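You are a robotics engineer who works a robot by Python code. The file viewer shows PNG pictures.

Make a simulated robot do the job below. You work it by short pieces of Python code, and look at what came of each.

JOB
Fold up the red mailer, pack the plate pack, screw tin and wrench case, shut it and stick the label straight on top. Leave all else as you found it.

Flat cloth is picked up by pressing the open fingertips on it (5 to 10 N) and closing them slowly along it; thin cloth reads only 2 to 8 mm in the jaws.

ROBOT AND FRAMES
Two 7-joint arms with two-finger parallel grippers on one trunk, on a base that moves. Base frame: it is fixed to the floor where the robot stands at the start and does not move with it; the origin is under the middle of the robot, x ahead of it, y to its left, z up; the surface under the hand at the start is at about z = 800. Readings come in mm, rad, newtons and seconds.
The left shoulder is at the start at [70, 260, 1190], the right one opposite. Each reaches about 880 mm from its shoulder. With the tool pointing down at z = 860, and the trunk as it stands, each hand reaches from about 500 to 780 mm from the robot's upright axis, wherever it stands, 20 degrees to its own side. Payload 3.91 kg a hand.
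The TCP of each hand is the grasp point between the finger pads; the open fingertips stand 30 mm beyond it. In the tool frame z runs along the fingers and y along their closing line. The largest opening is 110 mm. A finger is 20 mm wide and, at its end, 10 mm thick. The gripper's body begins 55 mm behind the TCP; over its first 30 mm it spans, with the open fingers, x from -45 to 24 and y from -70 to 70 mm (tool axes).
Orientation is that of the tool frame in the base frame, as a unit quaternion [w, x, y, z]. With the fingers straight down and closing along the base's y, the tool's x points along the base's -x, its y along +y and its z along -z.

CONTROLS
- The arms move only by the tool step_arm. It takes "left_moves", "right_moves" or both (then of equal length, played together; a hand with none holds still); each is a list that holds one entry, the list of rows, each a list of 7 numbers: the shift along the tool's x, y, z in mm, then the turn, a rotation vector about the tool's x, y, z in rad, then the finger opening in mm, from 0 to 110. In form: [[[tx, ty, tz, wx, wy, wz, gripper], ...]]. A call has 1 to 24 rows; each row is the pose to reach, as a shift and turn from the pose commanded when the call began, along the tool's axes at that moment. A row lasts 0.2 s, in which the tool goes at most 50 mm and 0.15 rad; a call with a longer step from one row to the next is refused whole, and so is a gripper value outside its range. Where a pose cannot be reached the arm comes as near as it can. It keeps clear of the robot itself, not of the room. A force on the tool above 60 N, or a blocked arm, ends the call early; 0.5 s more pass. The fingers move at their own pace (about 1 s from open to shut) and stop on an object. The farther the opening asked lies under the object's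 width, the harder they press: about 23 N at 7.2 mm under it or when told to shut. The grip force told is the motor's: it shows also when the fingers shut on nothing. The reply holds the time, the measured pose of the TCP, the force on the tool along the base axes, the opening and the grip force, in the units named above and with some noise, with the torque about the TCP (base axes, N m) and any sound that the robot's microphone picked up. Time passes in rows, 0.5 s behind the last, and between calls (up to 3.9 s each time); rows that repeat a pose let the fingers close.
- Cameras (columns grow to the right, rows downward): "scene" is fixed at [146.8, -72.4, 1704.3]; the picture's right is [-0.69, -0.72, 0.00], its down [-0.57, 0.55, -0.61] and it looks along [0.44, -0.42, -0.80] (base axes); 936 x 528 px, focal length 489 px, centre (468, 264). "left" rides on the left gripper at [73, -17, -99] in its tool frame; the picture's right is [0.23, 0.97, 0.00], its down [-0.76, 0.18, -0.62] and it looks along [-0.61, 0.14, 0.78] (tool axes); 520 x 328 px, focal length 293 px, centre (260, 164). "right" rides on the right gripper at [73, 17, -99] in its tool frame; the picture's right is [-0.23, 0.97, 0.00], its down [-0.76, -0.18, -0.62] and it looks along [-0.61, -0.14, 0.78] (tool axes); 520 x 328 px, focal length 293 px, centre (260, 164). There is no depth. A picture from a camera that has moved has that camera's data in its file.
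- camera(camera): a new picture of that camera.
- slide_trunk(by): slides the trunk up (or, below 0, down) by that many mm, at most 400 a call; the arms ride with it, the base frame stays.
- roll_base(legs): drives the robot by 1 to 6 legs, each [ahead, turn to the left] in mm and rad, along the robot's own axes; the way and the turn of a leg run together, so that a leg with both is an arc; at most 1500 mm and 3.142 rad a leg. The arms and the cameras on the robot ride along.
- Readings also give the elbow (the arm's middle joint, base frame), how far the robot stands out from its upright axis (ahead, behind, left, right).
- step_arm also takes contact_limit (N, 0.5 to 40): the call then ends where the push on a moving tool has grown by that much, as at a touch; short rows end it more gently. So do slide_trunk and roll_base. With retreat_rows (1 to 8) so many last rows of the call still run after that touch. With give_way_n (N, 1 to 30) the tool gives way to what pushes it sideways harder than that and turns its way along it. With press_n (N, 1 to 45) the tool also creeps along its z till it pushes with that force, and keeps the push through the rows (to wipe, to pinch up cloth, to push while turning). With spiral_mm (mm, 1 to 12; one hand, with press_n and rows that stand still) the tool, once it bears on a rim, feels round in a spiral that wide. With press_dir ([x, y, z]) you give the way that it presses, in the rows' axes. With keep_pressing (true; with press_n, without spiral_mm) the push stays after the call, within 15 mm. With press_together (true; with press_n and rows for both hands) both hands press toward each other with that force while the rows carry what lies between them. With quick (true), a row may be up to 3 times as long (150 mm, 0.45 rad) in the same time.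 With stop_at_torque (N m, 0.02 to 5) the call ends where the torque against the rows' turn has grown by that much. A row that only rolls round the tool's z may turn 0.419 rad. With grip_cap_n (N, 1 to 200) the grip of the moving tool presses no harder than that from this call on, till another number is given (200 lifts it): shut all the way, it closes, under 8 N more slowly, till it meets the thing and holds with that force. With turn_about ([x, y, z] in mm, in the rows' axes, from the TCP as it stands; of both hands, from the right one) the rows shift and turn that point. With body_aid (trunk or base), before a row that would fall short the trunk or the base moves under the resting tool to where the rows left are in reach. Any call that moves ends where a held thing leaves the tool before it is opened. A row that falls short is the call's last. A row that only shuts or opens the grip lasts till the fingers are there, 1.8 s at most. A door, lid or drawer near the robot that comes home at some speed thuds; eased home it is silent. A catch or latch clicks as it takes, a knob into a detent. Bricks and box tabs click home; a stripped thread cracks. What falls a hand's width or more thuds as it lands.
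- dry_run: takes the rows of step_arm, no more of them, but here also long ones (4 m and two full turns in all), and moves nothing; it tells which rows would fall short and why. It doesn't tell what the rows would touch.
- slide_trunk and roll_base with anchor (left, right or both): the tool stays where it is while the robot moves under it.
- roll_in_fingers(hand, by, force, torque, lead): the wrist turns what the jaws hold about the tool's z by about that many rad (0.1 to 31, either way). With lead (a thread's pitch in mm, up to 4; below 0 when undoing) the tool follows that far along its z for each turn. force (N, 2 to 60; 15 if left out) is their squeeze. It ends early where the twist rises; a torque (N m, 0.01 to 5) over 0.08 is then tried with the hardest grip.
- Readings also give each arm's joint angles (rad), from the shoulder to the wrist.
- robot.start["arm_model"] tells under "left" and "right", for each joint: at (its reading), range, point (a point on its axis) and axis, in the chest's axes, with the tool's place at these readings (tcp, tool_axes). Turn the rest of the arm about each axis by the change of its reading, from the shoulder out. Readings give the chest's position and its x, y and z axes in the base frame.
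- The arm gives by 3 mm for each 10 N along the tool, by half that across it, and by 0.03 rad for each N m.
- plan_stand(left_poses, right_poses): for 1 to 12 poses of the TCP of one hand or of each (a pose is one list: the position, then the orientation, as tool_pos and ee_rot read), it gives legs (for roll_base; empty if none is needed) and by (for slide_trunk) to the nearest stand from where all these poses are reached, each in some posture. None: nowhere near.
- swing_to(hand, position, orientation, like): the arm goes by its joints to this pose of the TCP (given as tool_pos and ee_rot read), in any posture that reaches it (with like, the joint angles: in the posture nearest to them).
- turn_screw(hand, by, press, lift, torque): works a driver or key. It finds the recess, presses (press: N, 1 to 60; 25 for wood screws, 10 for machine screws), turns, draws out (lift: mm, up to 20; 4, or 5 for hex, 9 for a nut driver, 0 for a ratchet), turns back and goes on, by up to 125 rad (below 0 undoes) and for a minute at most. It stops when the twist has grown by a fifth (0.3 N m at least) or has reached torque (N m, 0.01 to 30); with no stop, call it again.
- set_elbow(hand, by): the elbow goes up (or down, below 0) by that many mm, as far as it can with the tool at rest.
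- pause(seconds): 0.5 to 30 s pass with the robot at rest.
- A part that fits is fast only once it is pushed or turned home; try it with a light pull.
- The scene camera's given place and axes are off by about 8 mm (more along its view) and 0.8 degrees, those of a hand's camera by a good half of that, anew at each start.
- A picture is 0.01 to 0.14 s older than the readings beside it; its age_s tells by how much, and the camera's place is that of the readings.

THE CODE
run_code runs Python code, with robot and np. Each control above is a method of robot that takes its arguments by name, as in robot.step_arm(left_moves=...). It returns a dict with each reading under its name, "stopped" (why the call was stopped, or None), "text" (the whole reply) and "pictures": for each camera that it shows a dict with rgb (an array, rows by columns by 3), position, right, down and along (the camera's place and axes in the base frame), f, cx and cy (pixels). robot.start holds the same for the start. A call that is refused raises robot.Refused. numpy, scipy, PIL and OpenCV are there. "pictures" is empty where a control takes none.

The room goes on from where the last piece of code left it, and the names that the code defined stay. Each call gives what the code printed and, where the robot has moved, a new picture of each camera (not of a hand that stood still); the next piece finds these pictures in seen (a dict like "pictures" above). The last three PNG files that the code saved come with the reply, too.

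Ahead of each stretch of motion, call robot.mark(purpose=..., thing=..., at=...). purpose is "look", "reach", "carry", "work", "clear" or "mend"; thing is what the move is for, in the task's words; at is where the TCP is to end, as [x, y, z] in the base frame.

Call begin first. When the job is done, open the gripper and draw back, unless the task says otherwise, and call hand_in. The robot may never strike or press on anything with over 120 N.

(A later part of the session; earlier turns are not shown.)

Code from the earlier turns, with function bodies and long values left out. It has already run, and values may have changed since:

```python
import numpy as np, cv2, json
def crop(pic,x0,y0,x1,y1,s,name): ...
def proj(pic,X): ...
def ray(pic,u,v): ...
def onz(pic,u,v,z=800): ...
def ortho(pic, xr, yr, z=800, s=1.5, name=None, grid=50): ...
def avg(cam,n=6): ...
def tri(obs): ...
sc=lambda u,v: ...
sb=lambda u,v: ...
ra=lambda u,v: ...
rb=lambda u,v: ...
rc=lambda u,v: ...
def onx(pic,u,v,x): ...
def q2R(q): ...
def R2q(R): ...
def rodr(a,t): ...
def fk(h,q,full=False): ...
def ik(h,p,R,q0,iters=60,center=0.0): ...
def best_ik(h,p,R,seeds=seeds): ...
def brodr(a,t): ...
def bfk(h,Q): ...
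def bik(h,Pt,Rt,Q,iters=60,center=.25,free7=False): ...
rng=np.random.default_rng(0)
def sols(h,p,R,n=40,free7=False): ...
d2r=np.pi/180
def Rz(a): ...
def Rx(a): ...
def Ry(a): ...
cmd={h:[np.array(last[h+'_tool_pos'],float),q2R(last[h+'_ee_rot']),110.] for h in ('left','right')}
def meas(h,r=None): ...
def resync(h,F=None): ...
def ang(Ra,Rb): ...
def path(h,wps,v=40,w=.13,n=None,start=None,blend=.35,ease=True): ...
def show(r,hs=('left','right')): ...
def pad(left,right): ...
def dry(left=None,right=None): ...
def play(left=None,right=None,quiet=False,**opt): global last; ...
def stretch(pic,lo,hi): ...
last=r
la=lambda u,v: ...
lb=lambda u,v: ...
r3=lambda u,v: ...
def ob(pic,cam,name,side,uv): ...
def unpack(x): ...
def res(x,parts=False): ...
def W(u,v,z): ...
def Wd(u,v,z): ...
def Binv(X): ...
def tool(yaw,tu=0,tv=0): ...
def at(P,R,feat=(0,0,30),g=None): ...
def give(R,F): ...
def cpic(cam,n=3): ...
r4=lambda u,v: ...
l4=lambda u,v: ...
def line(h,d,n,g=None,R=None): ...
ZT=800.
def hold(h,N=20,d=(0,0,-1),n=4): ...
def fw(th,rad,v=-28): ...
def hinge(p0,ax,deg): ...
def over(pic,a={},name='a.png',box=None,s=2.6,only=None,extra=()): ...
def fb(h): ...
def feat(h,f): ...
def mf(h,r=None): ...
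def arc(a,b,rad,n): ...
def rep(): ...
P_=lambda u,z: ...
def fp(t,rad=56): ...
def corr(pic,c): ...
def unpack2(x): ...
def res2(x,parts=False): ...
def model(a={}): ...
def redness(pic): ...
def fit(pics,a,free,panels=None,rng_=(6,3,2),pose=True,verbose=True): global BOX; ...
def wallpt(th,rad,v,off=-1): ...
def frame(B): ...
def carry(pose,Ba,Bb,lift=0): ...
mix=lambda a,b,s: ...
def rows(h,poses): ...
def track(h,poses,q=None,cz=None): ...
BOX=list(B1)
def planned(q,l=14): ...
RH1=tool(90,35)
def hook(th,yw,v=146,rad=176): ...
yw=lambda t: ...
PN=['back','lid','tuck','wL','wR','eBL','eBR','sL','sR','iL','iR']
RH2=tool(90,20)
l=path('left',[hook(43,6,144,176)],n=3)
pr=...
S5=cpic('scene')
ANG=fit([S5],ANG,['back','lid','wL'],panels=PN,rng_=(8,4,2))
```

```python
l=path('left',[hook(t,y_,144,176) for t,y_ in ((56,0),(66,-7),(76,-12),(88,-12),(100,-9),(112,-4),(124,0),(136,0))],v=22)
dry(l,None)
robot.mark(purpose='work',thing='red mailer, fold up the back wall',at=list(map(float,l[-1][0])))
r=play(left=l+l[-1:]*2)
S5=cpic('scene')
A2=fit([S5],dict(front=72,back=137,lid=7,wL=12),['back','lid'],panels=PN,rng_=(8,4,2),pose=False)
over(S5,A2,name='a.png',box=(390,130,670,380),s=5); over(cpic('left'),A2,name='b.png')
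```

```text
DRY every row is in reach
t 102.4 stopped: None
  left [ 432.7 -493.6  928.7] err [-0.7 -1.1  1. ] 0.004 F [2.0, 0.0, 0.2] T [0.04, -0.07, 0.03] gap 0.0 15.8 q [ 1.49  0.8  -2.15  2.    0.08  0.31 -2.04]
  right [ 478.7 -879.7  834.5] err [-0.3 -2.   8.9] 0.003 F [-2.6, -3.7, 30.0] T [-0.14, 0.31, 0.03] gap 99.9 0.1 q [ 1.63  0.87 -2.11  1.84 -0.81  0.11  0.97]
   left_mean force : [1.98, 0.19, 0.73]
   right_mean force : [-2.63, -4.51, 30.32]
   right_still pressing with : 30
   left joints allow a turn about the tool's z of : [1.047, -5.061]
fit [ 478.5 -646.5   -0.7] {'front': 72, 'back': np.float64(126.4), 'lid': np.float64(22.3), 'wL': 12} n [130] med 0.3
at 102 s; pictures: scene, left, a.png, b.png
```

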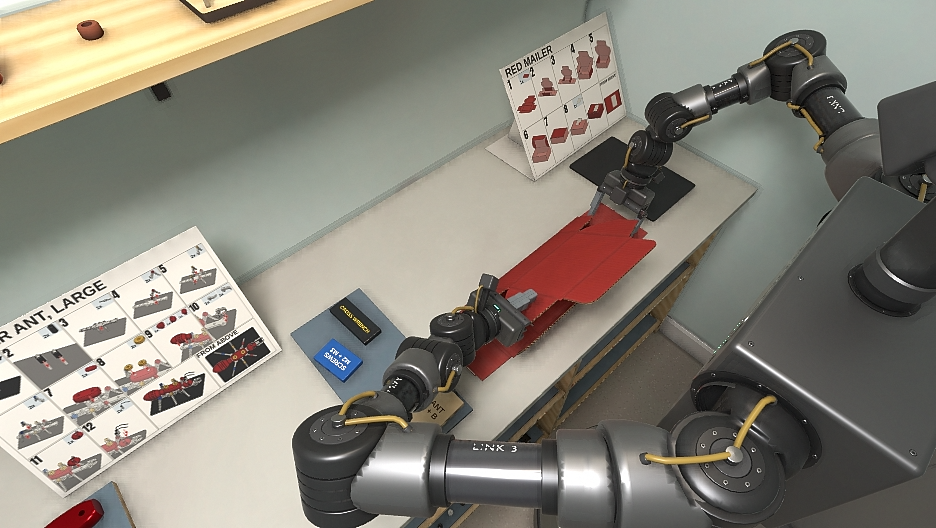

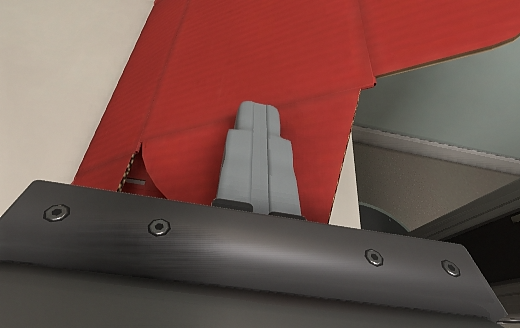

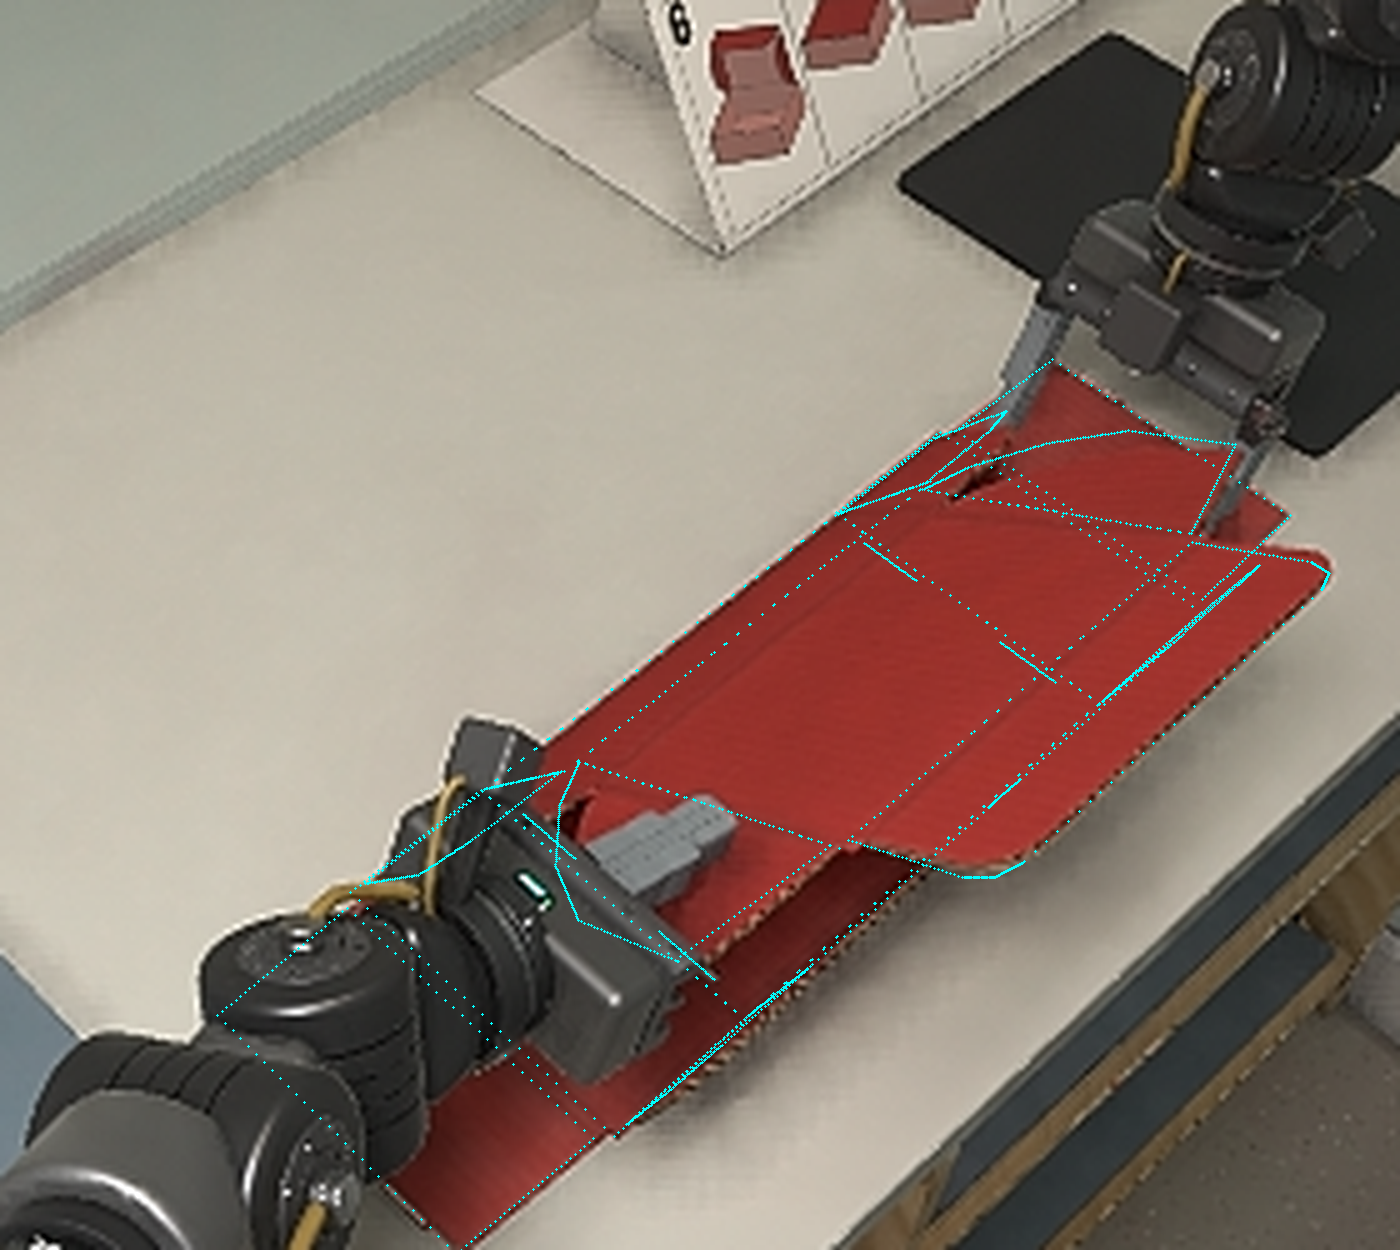

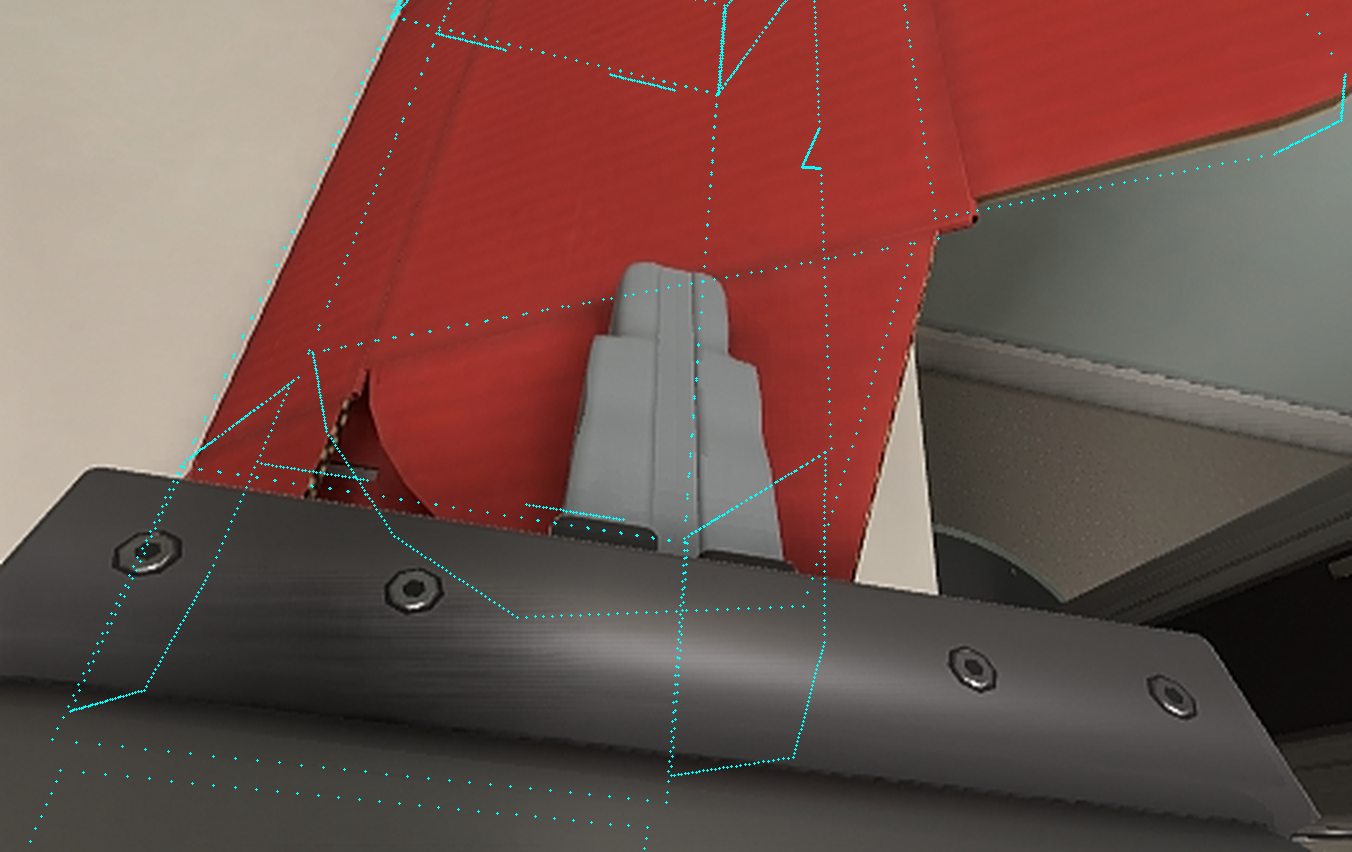

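```python
for i in range(3):
    r=robot.pause(seconds=2.5); print(r['t'],r.get('left_mean force',r['left_force']))
last=r
over(cpic('left'),dict(front=72,back=138,lid=7,wL=12),name='b.png')
```

```text
104.9 [1.62, 1.13, 0.48]
107.4 [1.34, 1.13, 0.56]
109.9 [1.14, 1.01, 0.63]
at 110 s; pictures: scene, b.png
```

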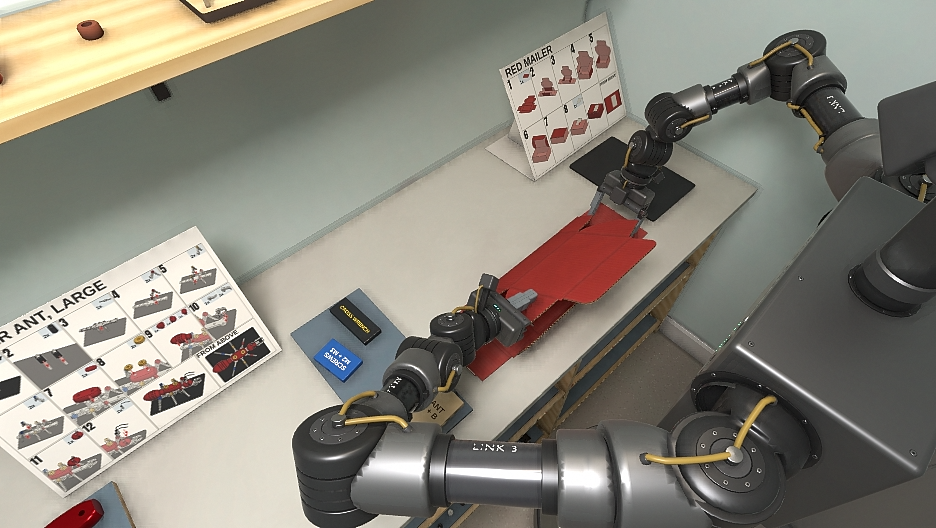

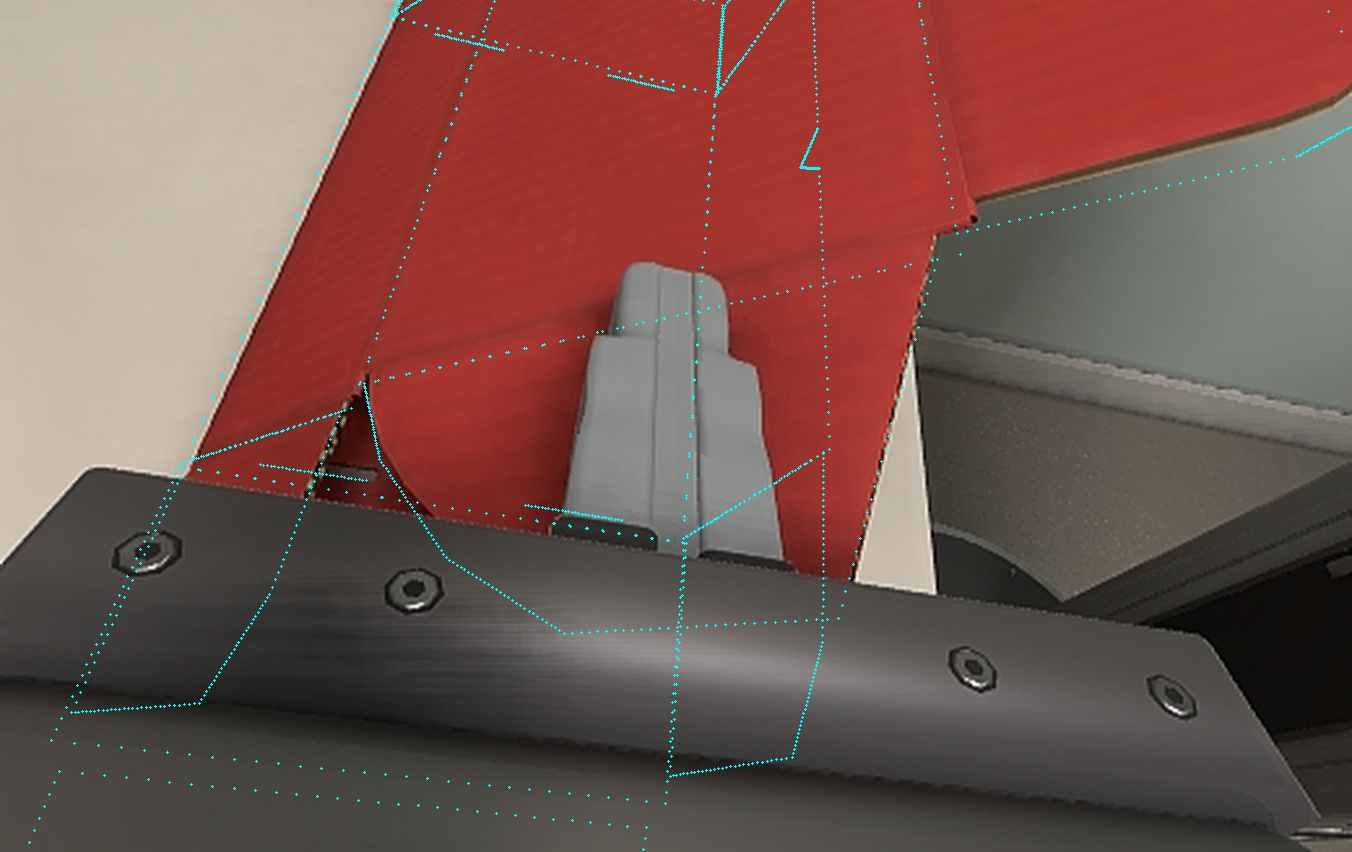

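```python
for i in range(2):
    r=robot.pause(seconds=5); print(r['t'],r.get('left_mean force',r['left_force']))
last=r
l=path('left',[hook(t,y_,v_,176) for t,y_,v_ in ((124,0,144),(112,-4,144),(100,-8,144),(88,-8,144),(76,-5,146),(66,0,150),(58,3,160))],v=26)
robot.mark(purpose='clear',thing='red mailer, back wall',at=list(map(float,l[-1][0])))
r=play(left=l+l[-1:]*2)
S5=cpic('scene')
ANG=fit([S5],dict(front=72,back=72,lid=0,wL=10),['back','lid','wL'],panels=PN,rng_=(12,8,4,2))
over(S5,ANG,name='a.png',box=(390,110,670,380),s=5)
```

```text
114.9 [0.77, 1.15, 0.66]
119.9 [0.72, 0.96, 0.85]
t 122.8 stopped: None
  left [ 650.5 -481.8  956.2] err [-2.4 -2.4  1.5] 0.01 F [-0.1, 0.5, -0.3] T [0.02, 0.01, 0.03] gap 0.0 16.5 q [ 1.46  0.5  -1.96  1.13  0.02  0.86 -1.84]
  right [ 478.7 -879.6  834.5] err [-0.3 -1.9  8.9] 0.003 F [-2.2, -4.1, 29.8] T [-0.07, 0.32, 0.07] gap 99.9 0.0 q [ 1.63  0.87 -2.11  1.84 -0.81  0.11  0.97]
   left_mean force : [-0.03, -0.14, 0.08]
   right_mean force : [-2.42, -4.27, 29.2]
   right_still pressing with : 30
   left joints allow a turn about the tool's z of : [1.745, -5.934]
fit [ 477.5 -646.3   -0.5] {'front': 72, 'back': np.float64(75.0), 'lid': np.float64(-0.2), 'wL': np.float64(13.1)} n [197] med 0.43
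at 123 s; pictures: scene, left, a.png
```

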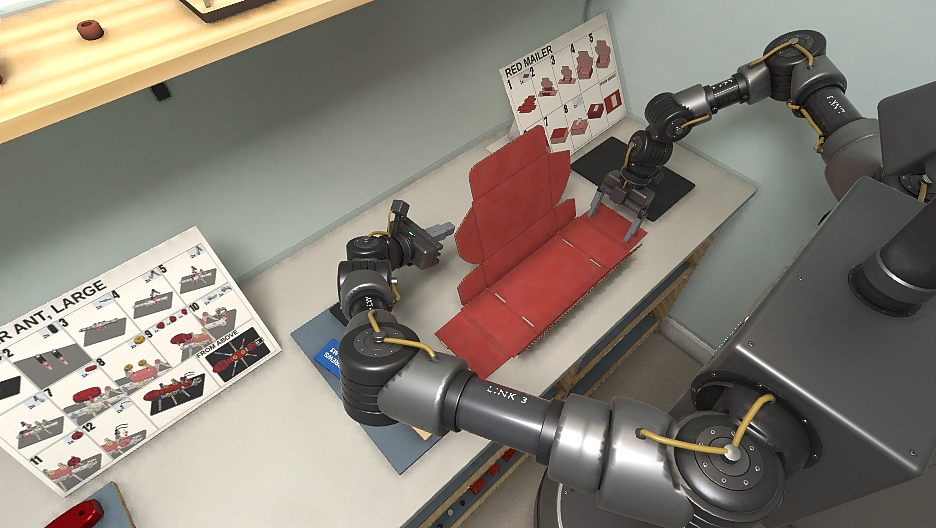

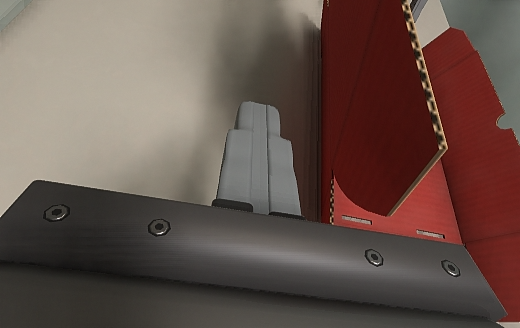

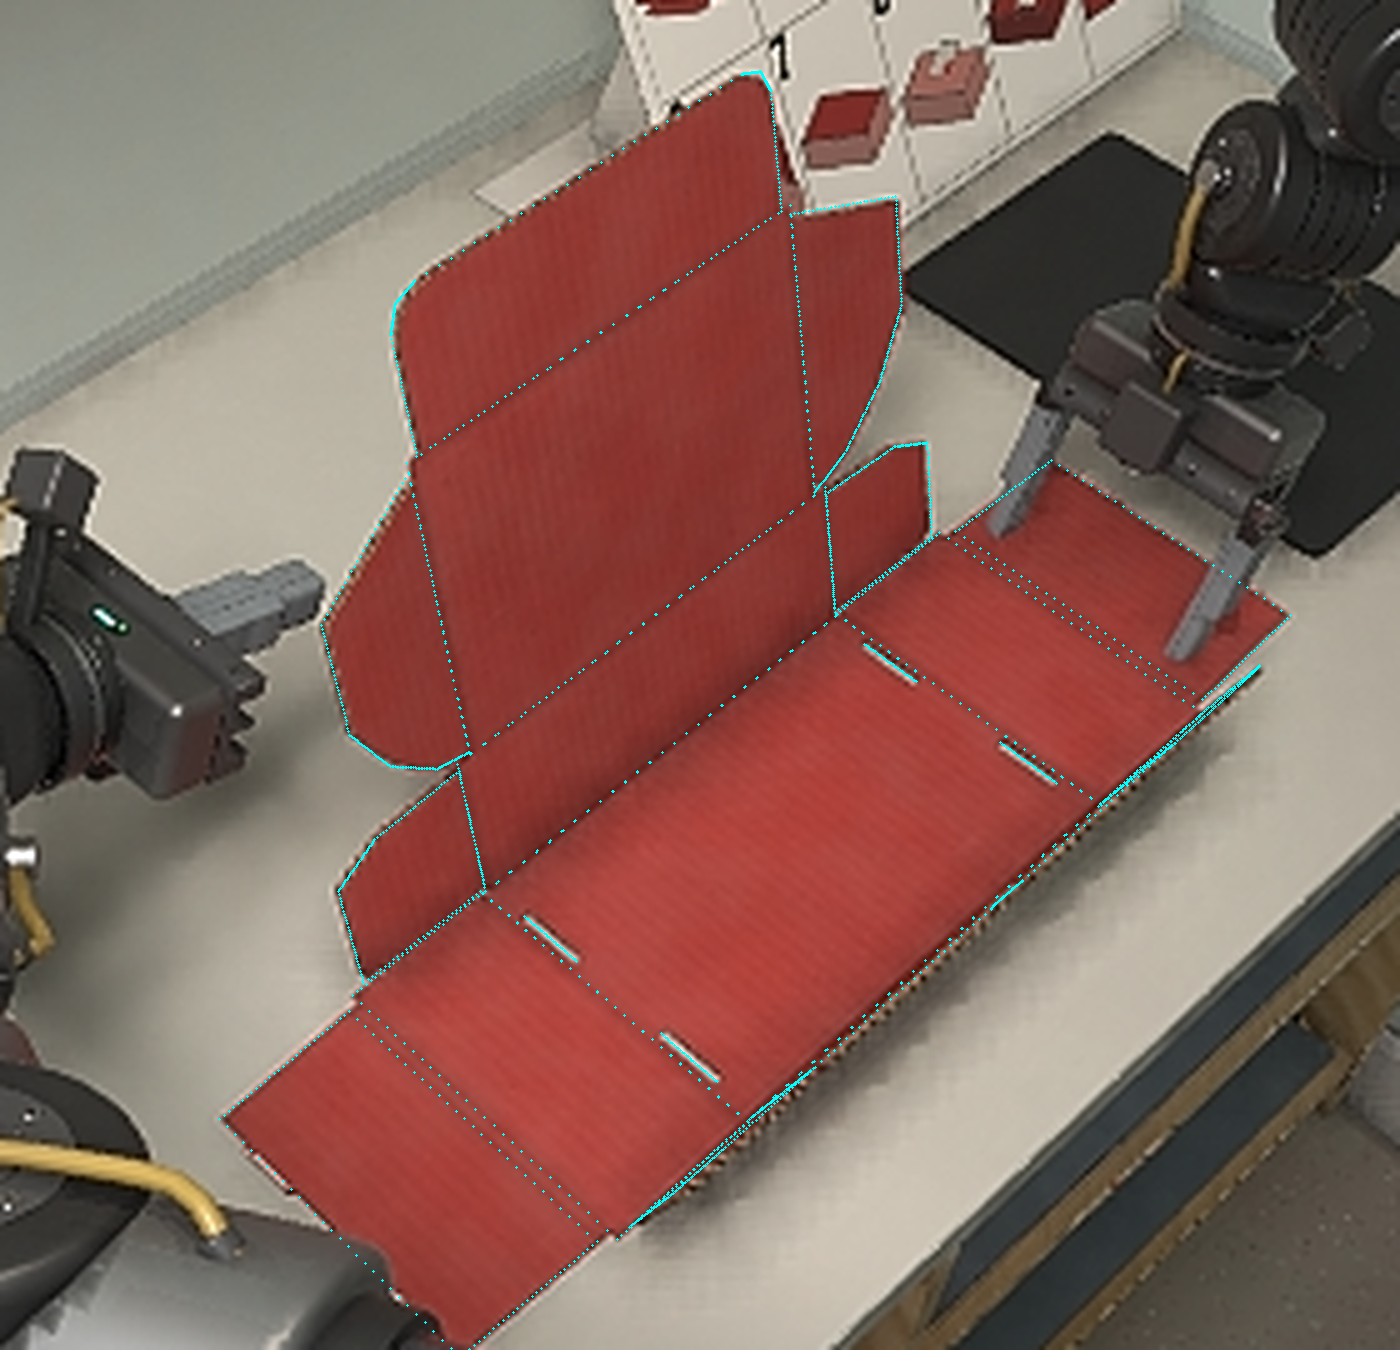

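```python
resync('left')
def earpt(wall,side,th,phi,s=52,h=32,off=12):
    k=1 if wall=='B' else -1
    e=np.array([k*np.cos(th*d2r),0,np.sin(th*d2r)]); n=np.array([-k*np.sin(th*d2r),0,np.cos(th*d2r)]); v=np.array([0,side,0.])
    c,sn=np.cos(phi*d2r),np.sin(phi*d2r)
    return W(*(np.array([k*79.5,side*120,1.5])+h*e+s*(c*v+sn*n)+off*(sn*v-c*n)))
def backear(side,phi,th=76,**kw):
    y=np.interp(phi,[0,50,140],[-12,-8,25]); 
    return list(at(earpt('B',side,th,phi,**kw),Rz(side*y)@tool(90 if side>0 else 270,-side*55),(0,0,24),0))
l0=path('left',[at(W(150,200,95),Rz(-5)@tool(90,-62),(0,0,24),0),backear(1,0,s=56,off=26)],v=30)
l1=path('left',[backear(1,p,th=t) for p,t in ((0,76),(20,80),(40,81),(60,80),(80,78),(100,75),(120,72),(140,70))],start=l0[-1],v=14)
dry(l0+l1,None)
robot.mark(purpose='reach',thing='red mailer, back left ear',at=list(map(float,l0[-1][0])))
r=play(left=l0,quiet=True)
robot.mark(purpose='work',thing='red mailer, fold in the back left ear',at=list(map(float,l1[-1][0])))
r=play(left=l1+l1[-1:]*3)
over(cpic('left'),dict(ANG,eBL=140,back=70),name='a.png',only=['eBL','back','base'])
```

```text
DRY every row is in reach
t 128.7 stopped: None
  left [ 523.1 -539.9  860.9] err [2.6 1.1 1. ] 0.005 F [0.1, 0.5, 0.7] T [0.0, 0.01, 0.01] gap 0.0 16.3 q [ 1.4   0.57 -2.04  1.85 -0.07 -0.24 -1.76]
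  right [ 478.8 -879.4  834.5] err [-0.2 -1.7  8.9] 0.003 F [-1.9, -4.5, 29.0] T [-0.14, 0.31, 0.24] gap 99.9 0.0 q [ 1.63  0.87 -2.11  1.83 -0.81  0.11  0.97]
   left_mean force : [-0.27, 0.92, 0.57]
   right_mean force : [-2.29, -4.6, 29.47]
   right_still pressing with : 30
   left joints allow a turn about the tool's z of : [1.396, -5.061]
at 129 s; pictures: scene, left, a.png
```

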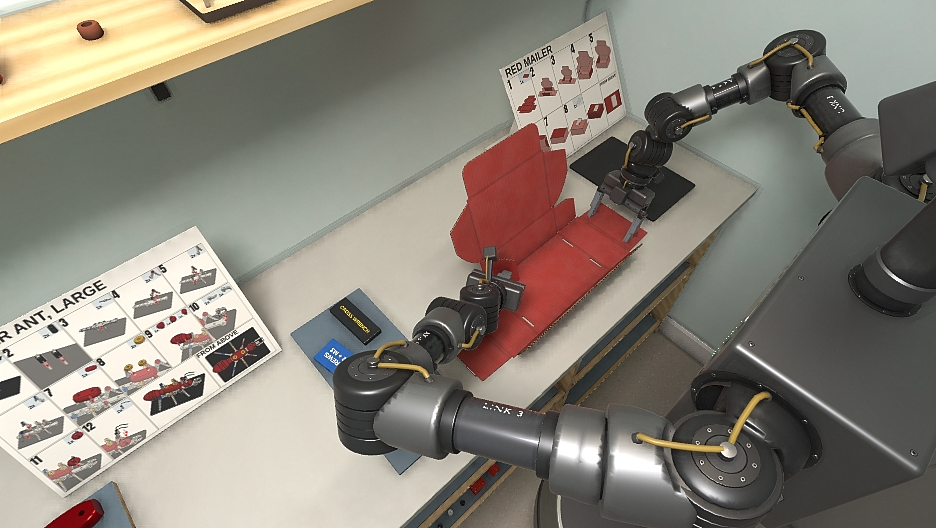

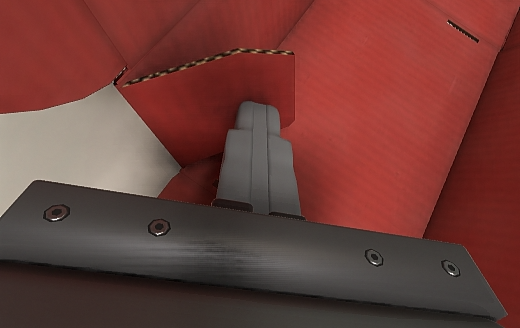

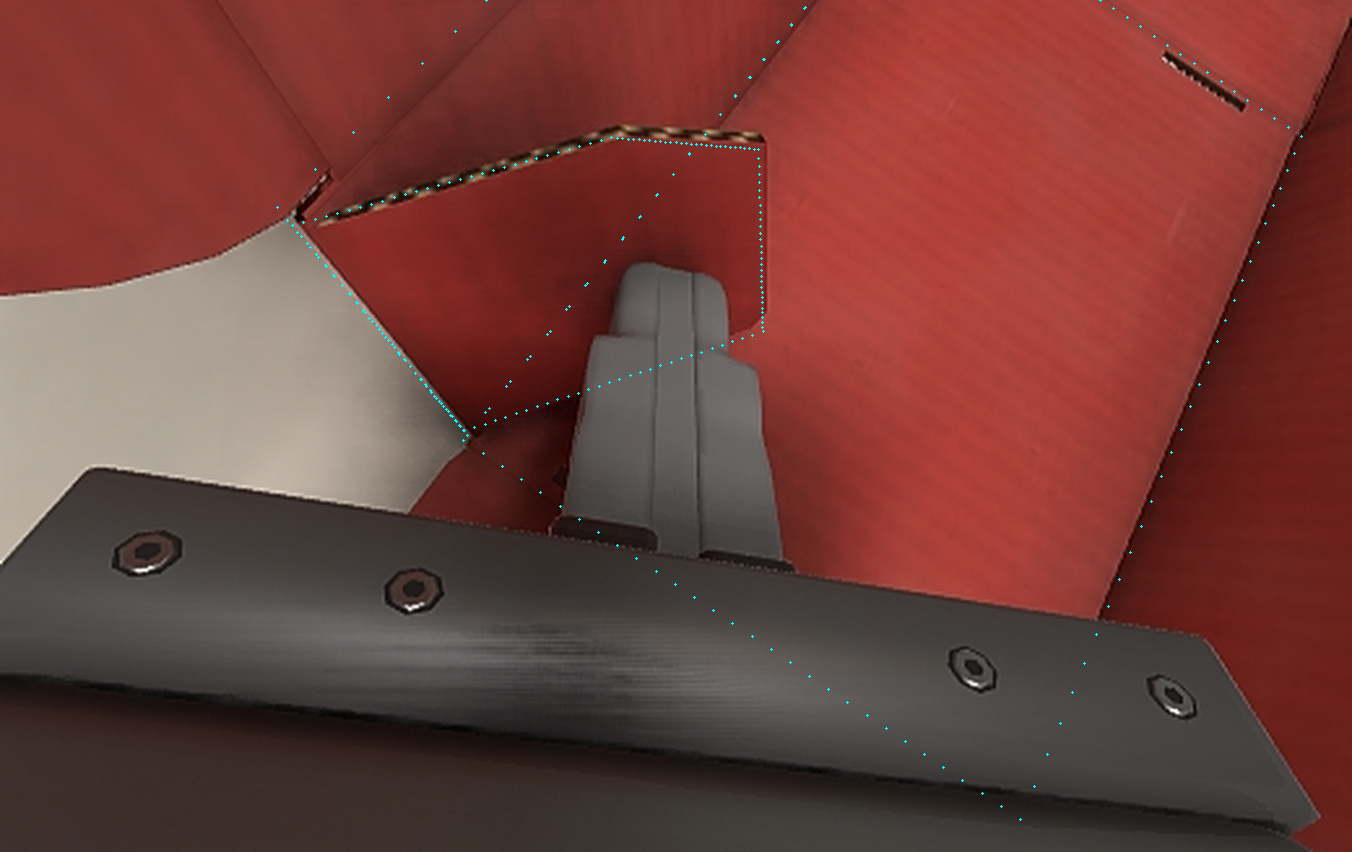

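```python
resync('left')
def frontear(side,phi,th=72,**kw):
    tv=np.interp(phi,[0,70,140],[-32,-25,-6]); yw_=np.interp(phi,[0,140],[130,160])
    return list(at(earpt('F',side,th,phi,**kw),tool(yw_ if side>0 else 360-yw_,-side*20,tv),(0,0,24),0))
l0=path('left',[backear(1,110,th=73),backear(1,75,th=75,off=16),at(W(-10,185,85),tool(105,-42,-12),(0,0,24),0),at(W(-95,195,105),tool(125,-25,-28),(0,0,24),0),frontear(1,0,s=56,h=36,off=30)],v=32)
l1=path('left',[frontear(1,p,th=t,off=14) for p,t in ((0,71),(20,76),(40,77),(60,76),(80,74),(100,71),(120,69),(140,67))],start=l0[-1],v=14)
dry(l0+l1,None)
robot.mark(purpose='reach',thing='red mailer, front left ear',at=list(map(float,l0[-1][0])))
r=play(left=l0)
S5=cpic('scene'); L5=cpic('left')
ANG.update(eBL=74,front=71)
over(S5,ANG,name='a.png',box=(390,110,670,380),s=5); over(L5,ANG,name='b.png')
```

```text
DRY left hand would fall short: row 10, 11, 13 (row 10: joint 3, 4 at its end (1 is at the shoulder); short by 11.0 mm and 0.052 rad; another posture of the arm reaches the last pose; with body_aid the robot looks for a place from which the rows are in reach)
t 131.8 stopped: None
  left [ 382.1 -447.   908.7] err [34.8 15.1 63.1] 0.161 F [0.3, -0.3, 0.9] T [-0.01, 0.01, 0.0] gap 0.0 16.5 q [ 1.88  0.45 -2.56  2.51 -0.18 -0.9  -1.14]
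  right [ 478.8 -879.5  834.5] err [-0.2 -1.8  8.9] 0.007 F [-1.4, -2.5, 28.9] T [-0.05, 0.36, 0.19] gap 99.9 0.1 q [ 1.63  0.87 -2.11  1.83 -0.8   0.1   0.97]
   left hand out of reach, approached as far as the arm can : row 12 (row 12: joint 3, 4 at its end (1 is at the shoulder); short by 17.0 mm and 0.07 rad)
   right_still pressing with : 30
   left joints allow a turn about the tool's z of : [1.92, -4.014]
at 132 s; pictures: scene, left, a.png, b.png
```

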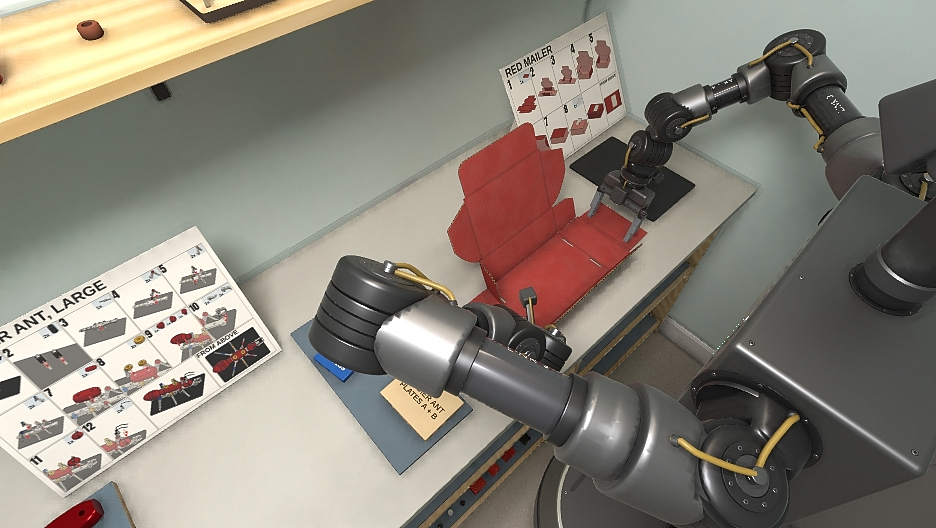

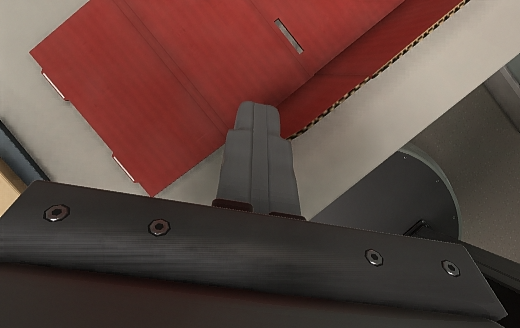

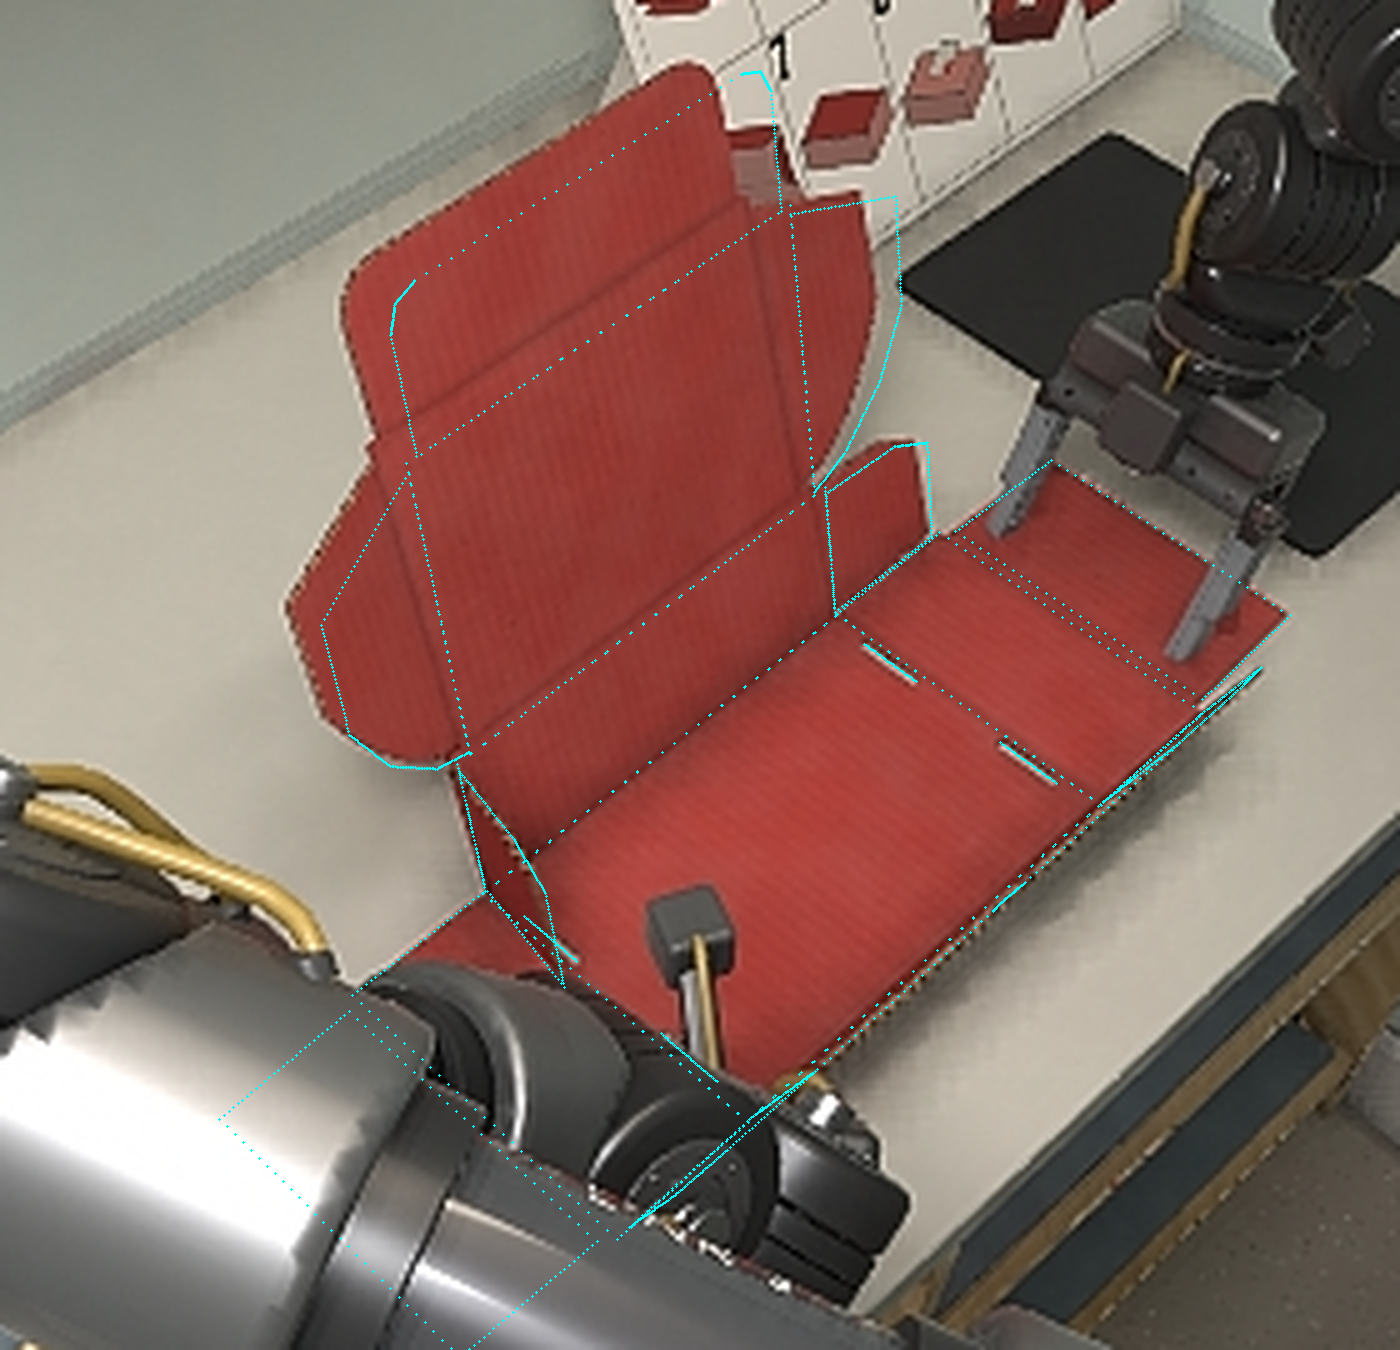

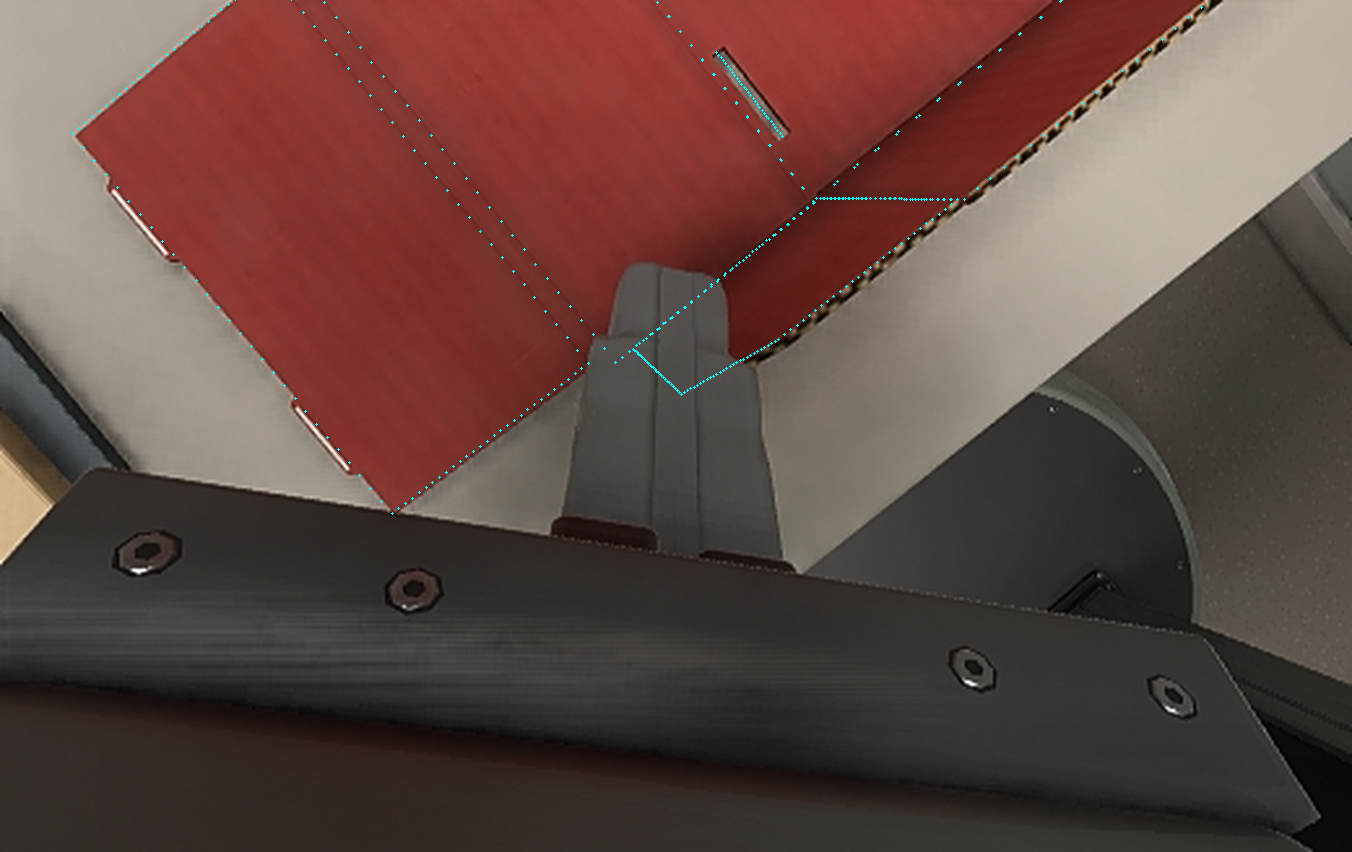

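```python
resync('left')
def dry(left=None,right=None,must=True):
    left,right=pad(left,right); kw={}
    n=len(left or right); idx=np.unique(np.linspace(0,n-1,min(n,24)).round().astype(int))
    if left: kw['left_moves']=rows('left',[left[i] for i in idx])
    if right: kw['right_moves']=rows('right',[right[i] for i in idx])
    r=robot.dry_run(**kw); ok='every row is in reach' in r['text']; print('DRY',r['text'])
    if must and not ok: raise RuntimeError('dry run failed')
    return ok
def frontear(side,phi,th=72,tv0=-18,tu=32,**kw):
    tv=np.interp(phi,[0,70,140],[tv0,tv0*.7,0]); yw_=np.interp(phi,[0,140],[125,150])
    return list(at(earpt('F',side,th,phi,**kw),tool(yw_ if side>0 else 360-yw_,-side*np.interp(phi,[0,140],[tu,25]),tv),(0,0,24),0))
for tv0,tu in ((-18,32),(-12,32),(-18,40)):
    l0=path('left',[frontear(1,0,s=56,h=36,off=32,tv0=tv0,tu=tu)],v=25)
    l1=path('left',[frontear(1,p,th=t,off=14,tv0=tv0,tu=tu) for p,t in ((0,71),(20,78),(40,79),(60,77),(80,74),(100,71),(120,69),(140,67))],start=l0[-1],v=14)
    print(tv0,tu); dry(l0+l1,None,must=False)
    for cz in (None,1290): print([round(m,2) for q,m,_ in track('left',(l0+l1)[::2],cz=cz)])
print(last['chest position'],Binv(cmd['left'][0]+cmd['left'][1]@[0,0,30]))
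```

```text
-18 32
DRY every row is in reach
[np.float64(0.01), np.float64(0.06), np.float64(0.1), np.float64(0.14), np.float64(0.2), np.float64(0.27), np.float64(0.35), np.float64(0.42), np.float64(0.49), np.float64(0.52)]
[np.float64(0.2), np.float64(0.27), np.float64(0.33), np.float64(0.35), np.float64(0.4), np.float64(0.46), np.float64(0.53), np.float64(0.59), np.float64(0.62), np.float64(0.64)]
-12 32
DRY every row is in reach
[np.float64(0.02), np.float64(0.09), np.float64(0.15), np.float64(0.18), np.float64(0.25), np.float64(0.32), np.float64(0.39), np.float64(0.45), np.float64(0.5), np.float64(0.52)]
[np.float64(0.2), np.float64(0.29), np.float64(0.36), np.float64(0.39), np.float64(0.45), np.float64(0.5), np.float64(0.55), np.float64(0.58), np.float64(0.62), np.float64(0.63)]
-18 40
DRY every row is in reach
[np.float64(0.01), np.float64(0.08), np.float64(0.14), np.float64(0.17), np.float64(0.22), np.float64(0.28), np.float64(0.35), np.float64(0.42), np.float64(0.49), np.float64(0.53)]
[np.float64(0.2), np.float64(0.29), np.float64(0.37), np.float64(0.39), np.float64(0.43), np.float64(0.48), np.float64(0.53), np.float64(0.59), np.float64(0.63), np.float64(0.64)]
[-8.3, -587.0, 1199.7] [-83.85535284 186.04267317  84.83152913]
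at 132 s; pictures: scene
```

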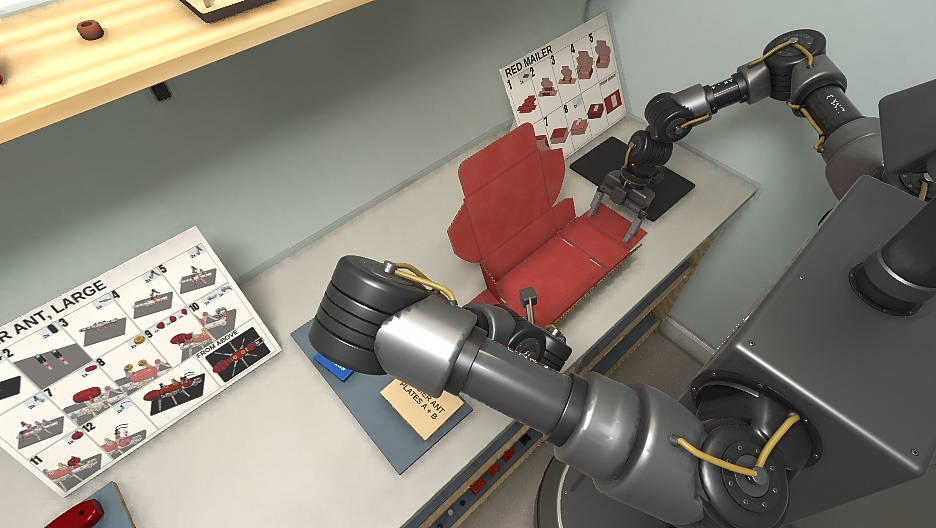

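```python
print(last['text'][-420:])
fe=lambda p,**k:frontear(1,p,tv0=-15,tu=40,**k)
Rn=fe(0)[1]
l0=path('left',[at(W(-126,196,90),Rn,(0,0,24),0)],n=4)
dry(l0)
robot.mark(purpose='reach',thing='red mailer, front left ear',at=list(map(float,fe(0,s=56,h=36,off=32)[0])))
r=play(left=l0,contact_limit=4)
```

```text
angles: [1.627, 0.871, -2.112, 1.833, -0.801, 0.105, 0.967]
right_elbow: [334.7, -1119.8, 1199.1]
left joints allow a turn about the tool's z of: [1.92, -4.014]
trunk travel left (down, up): [-708.0, 232.0]
robot x, y, heading: [-6.9, -589.0, 0.014]
stands out: [547.0, 284.0, 487.0, 613.0]
chest position: [-8.3, -587.0, 1199.7]
chest axes: [[0.9999, 0.0124, 0.0024], [-0.0124, 0.9999, -0.0009], [-0.0024, 0.0009, 1.0]]
DRY every row is in reach
t 133.8 stopped: None
  left [ 347.1 -431.   908.2] err [-0.1  3.1  0.4] 0.005 F [0.0, -0.9, -0.5] T [0.0, 0.04, 0.0] gap 0.0 16.0 q [ 1.78  0.81 -2.48  2.5  -0.1  -0.52 -1.42]
  right [ 478.8 -879.5  834.5] err [-0.2 -1.8  8.9] 0.005 F [0.0, -1.7, 28.8] T [-0.11, 0.32, 0.23] gap 99.9 0.1 q [ 1.63  0.87 -2.11  1.84 -0.81  0.11  0.97]
   right_still pressing with : 30
   left joints allow a turn about the tool's z of : [1.571, -4.363]
at 134 s; pictures: scene, left
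```

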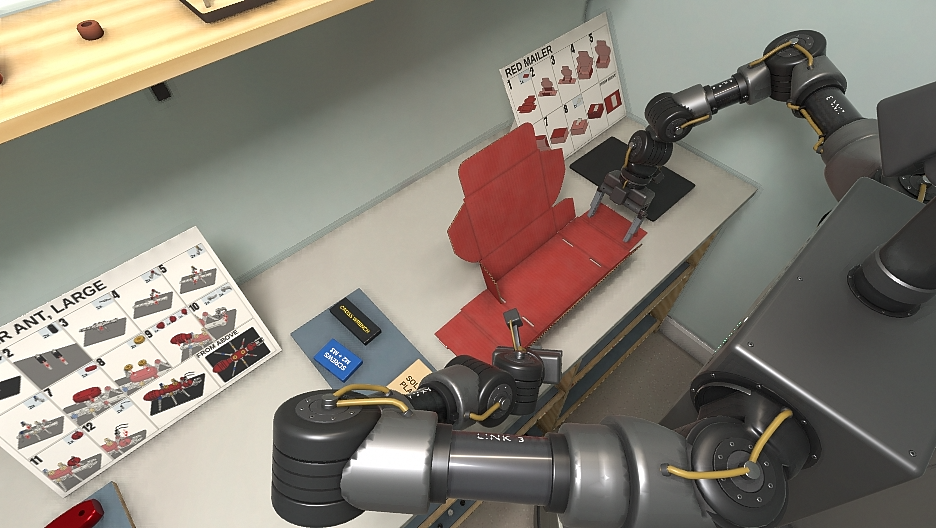

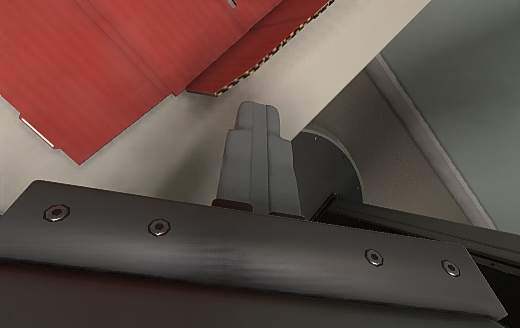

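```python
def boxpts(x0,x1,y0,y1,z0,z1,d=8):
    g=[np.linspace(a,b,max(2,int(abs(b-a)/d)+1)) for a,b in ((x0,x1),(y0,y1),(z0,z1))]; return np.stack(np.meshgrid(*g),-1).reshape(-1,3)
_sp=rng.normal(size=(250,3)); _sp/=np.linalg.norm(_sp,axis=1)[:,None]
def handpts(h,g):
    sg=-1 if h=='left' else 1
    d=dict(body=np.r_[boxpts(-24,24,-66,66,-100,-55),boxpts(-45,-24,-22,22,-95,-55)],cam=boxpts(68,106,sg*19-19,sg*19+19,-132,-96),
           wrist=np.r_[_sp*62+[0,0,-190],_sp*48+[0,0,-130]])
    for s,n in ((1,'f+'),(-1,'f-')):
        d[n]=np.r_[boxpts(-10,10,s*g/2,s*(g/2+10),10,30,4),boxpts(-10,10,s*g/2,s*(g/2+16),-45,10,5),boxpts(-14,14,s*g/2,s*(g/2+20),-55,-45)]
    return d
from scipy.spatial import cKDTree
from matplotlib.path import Path as MPath
def panelpts(a,d=4):
    out={}
    for k,pl_ in model(a).items():
        if k.startswith('sl'): continue
        o=pl_[0]; e1=pl_[1]-o; e1/=np.linalg.norm(e1); n=np.cross(e1,pl_[-1]-o); n/=np.linalg.norm(n); e2=np.cross(n,e1)
        xy=np.c_[(pl_-o)@e1,(pl_-o)@e2]; G_=np.stack(np.meshgrid(np.arange(xy[:,0].min(),xy[:,0].max()+d,d),np.arange(xy[:,1].min(),xy[:,1].max()+d,d)),-1).reshape(-1,2)
        G_=G_[MPath(xy).contains_points(G_)]; ed=np.concatenate([p+np.linspace(0,1,25)[:,None]*(q-p) for p,q in zip(xy,np.roll(xy,-1,0))]); G_=np.r_[G_,ed]
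        out[k]=(o+G_[:,:1]*e1+G_[:,1:]*e2)@Rz(BOX[2]).T+np.r_[BOX[:2],ZT]
    return out
def clear(h,poses,a,thr=12,skip=(),other=None):
    worst={}
    for i,(p,R,g) in enumerate(poses):
        ai=a(i) if callable(a) else a
        if i==0 or callable(a): TR={k:cKDTree(v) for k,v in panelpts(ai).items()}
        if other and 'hand' not in TR: TR['hand']=cKDTree(np.concatenate(list(handpts(other[0],other[1][2]).values()))@other[1][1].T+other[1][0])
        for n,X in handpts(h,g).items():
            X=X@R.T+p
            for k,t in list(TR.items())+[('table',None)]:
                if (n[0],k) in skip: continue
                dd=(X[:,2].min()-ZT) if t is None else t.query(X,distance_upper_bound=thr+1)[0].min()
                if dd<thr and dd<worst.get((n,k),(99,))[0]: worst[(n,k)]=(round(float(dd),1),i)
    print('clear:',worst)
ANG.update(back=70,front=70,eBL=74)
resync('left')
l0=path('left',[fe(0,s=56,h=36,off=30)],v=25)
l1=path('left',[fe(p,th=t,off=14) for p,t in ((0,71),(20,78),(40,79),(60,77),(80,74),(100,71),(120,69),(140,67))],start=l0[-1],v=14)
clear('left',l0,ANG); clear('left',l1,lambda i:dict(ANG,eFL=140*i/(len(l1)-1)),skip=[('f','eFL')])
dry(l0+l1)
```

```text
Traceback (most recent call last):
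  File "code62", line 13, in <module>
    from matplotlib.path import Path as MPath
ModuleNotFoundError: No module named 'matplotlib'
at 134 s; pictures: none, as the robot has not moved
```

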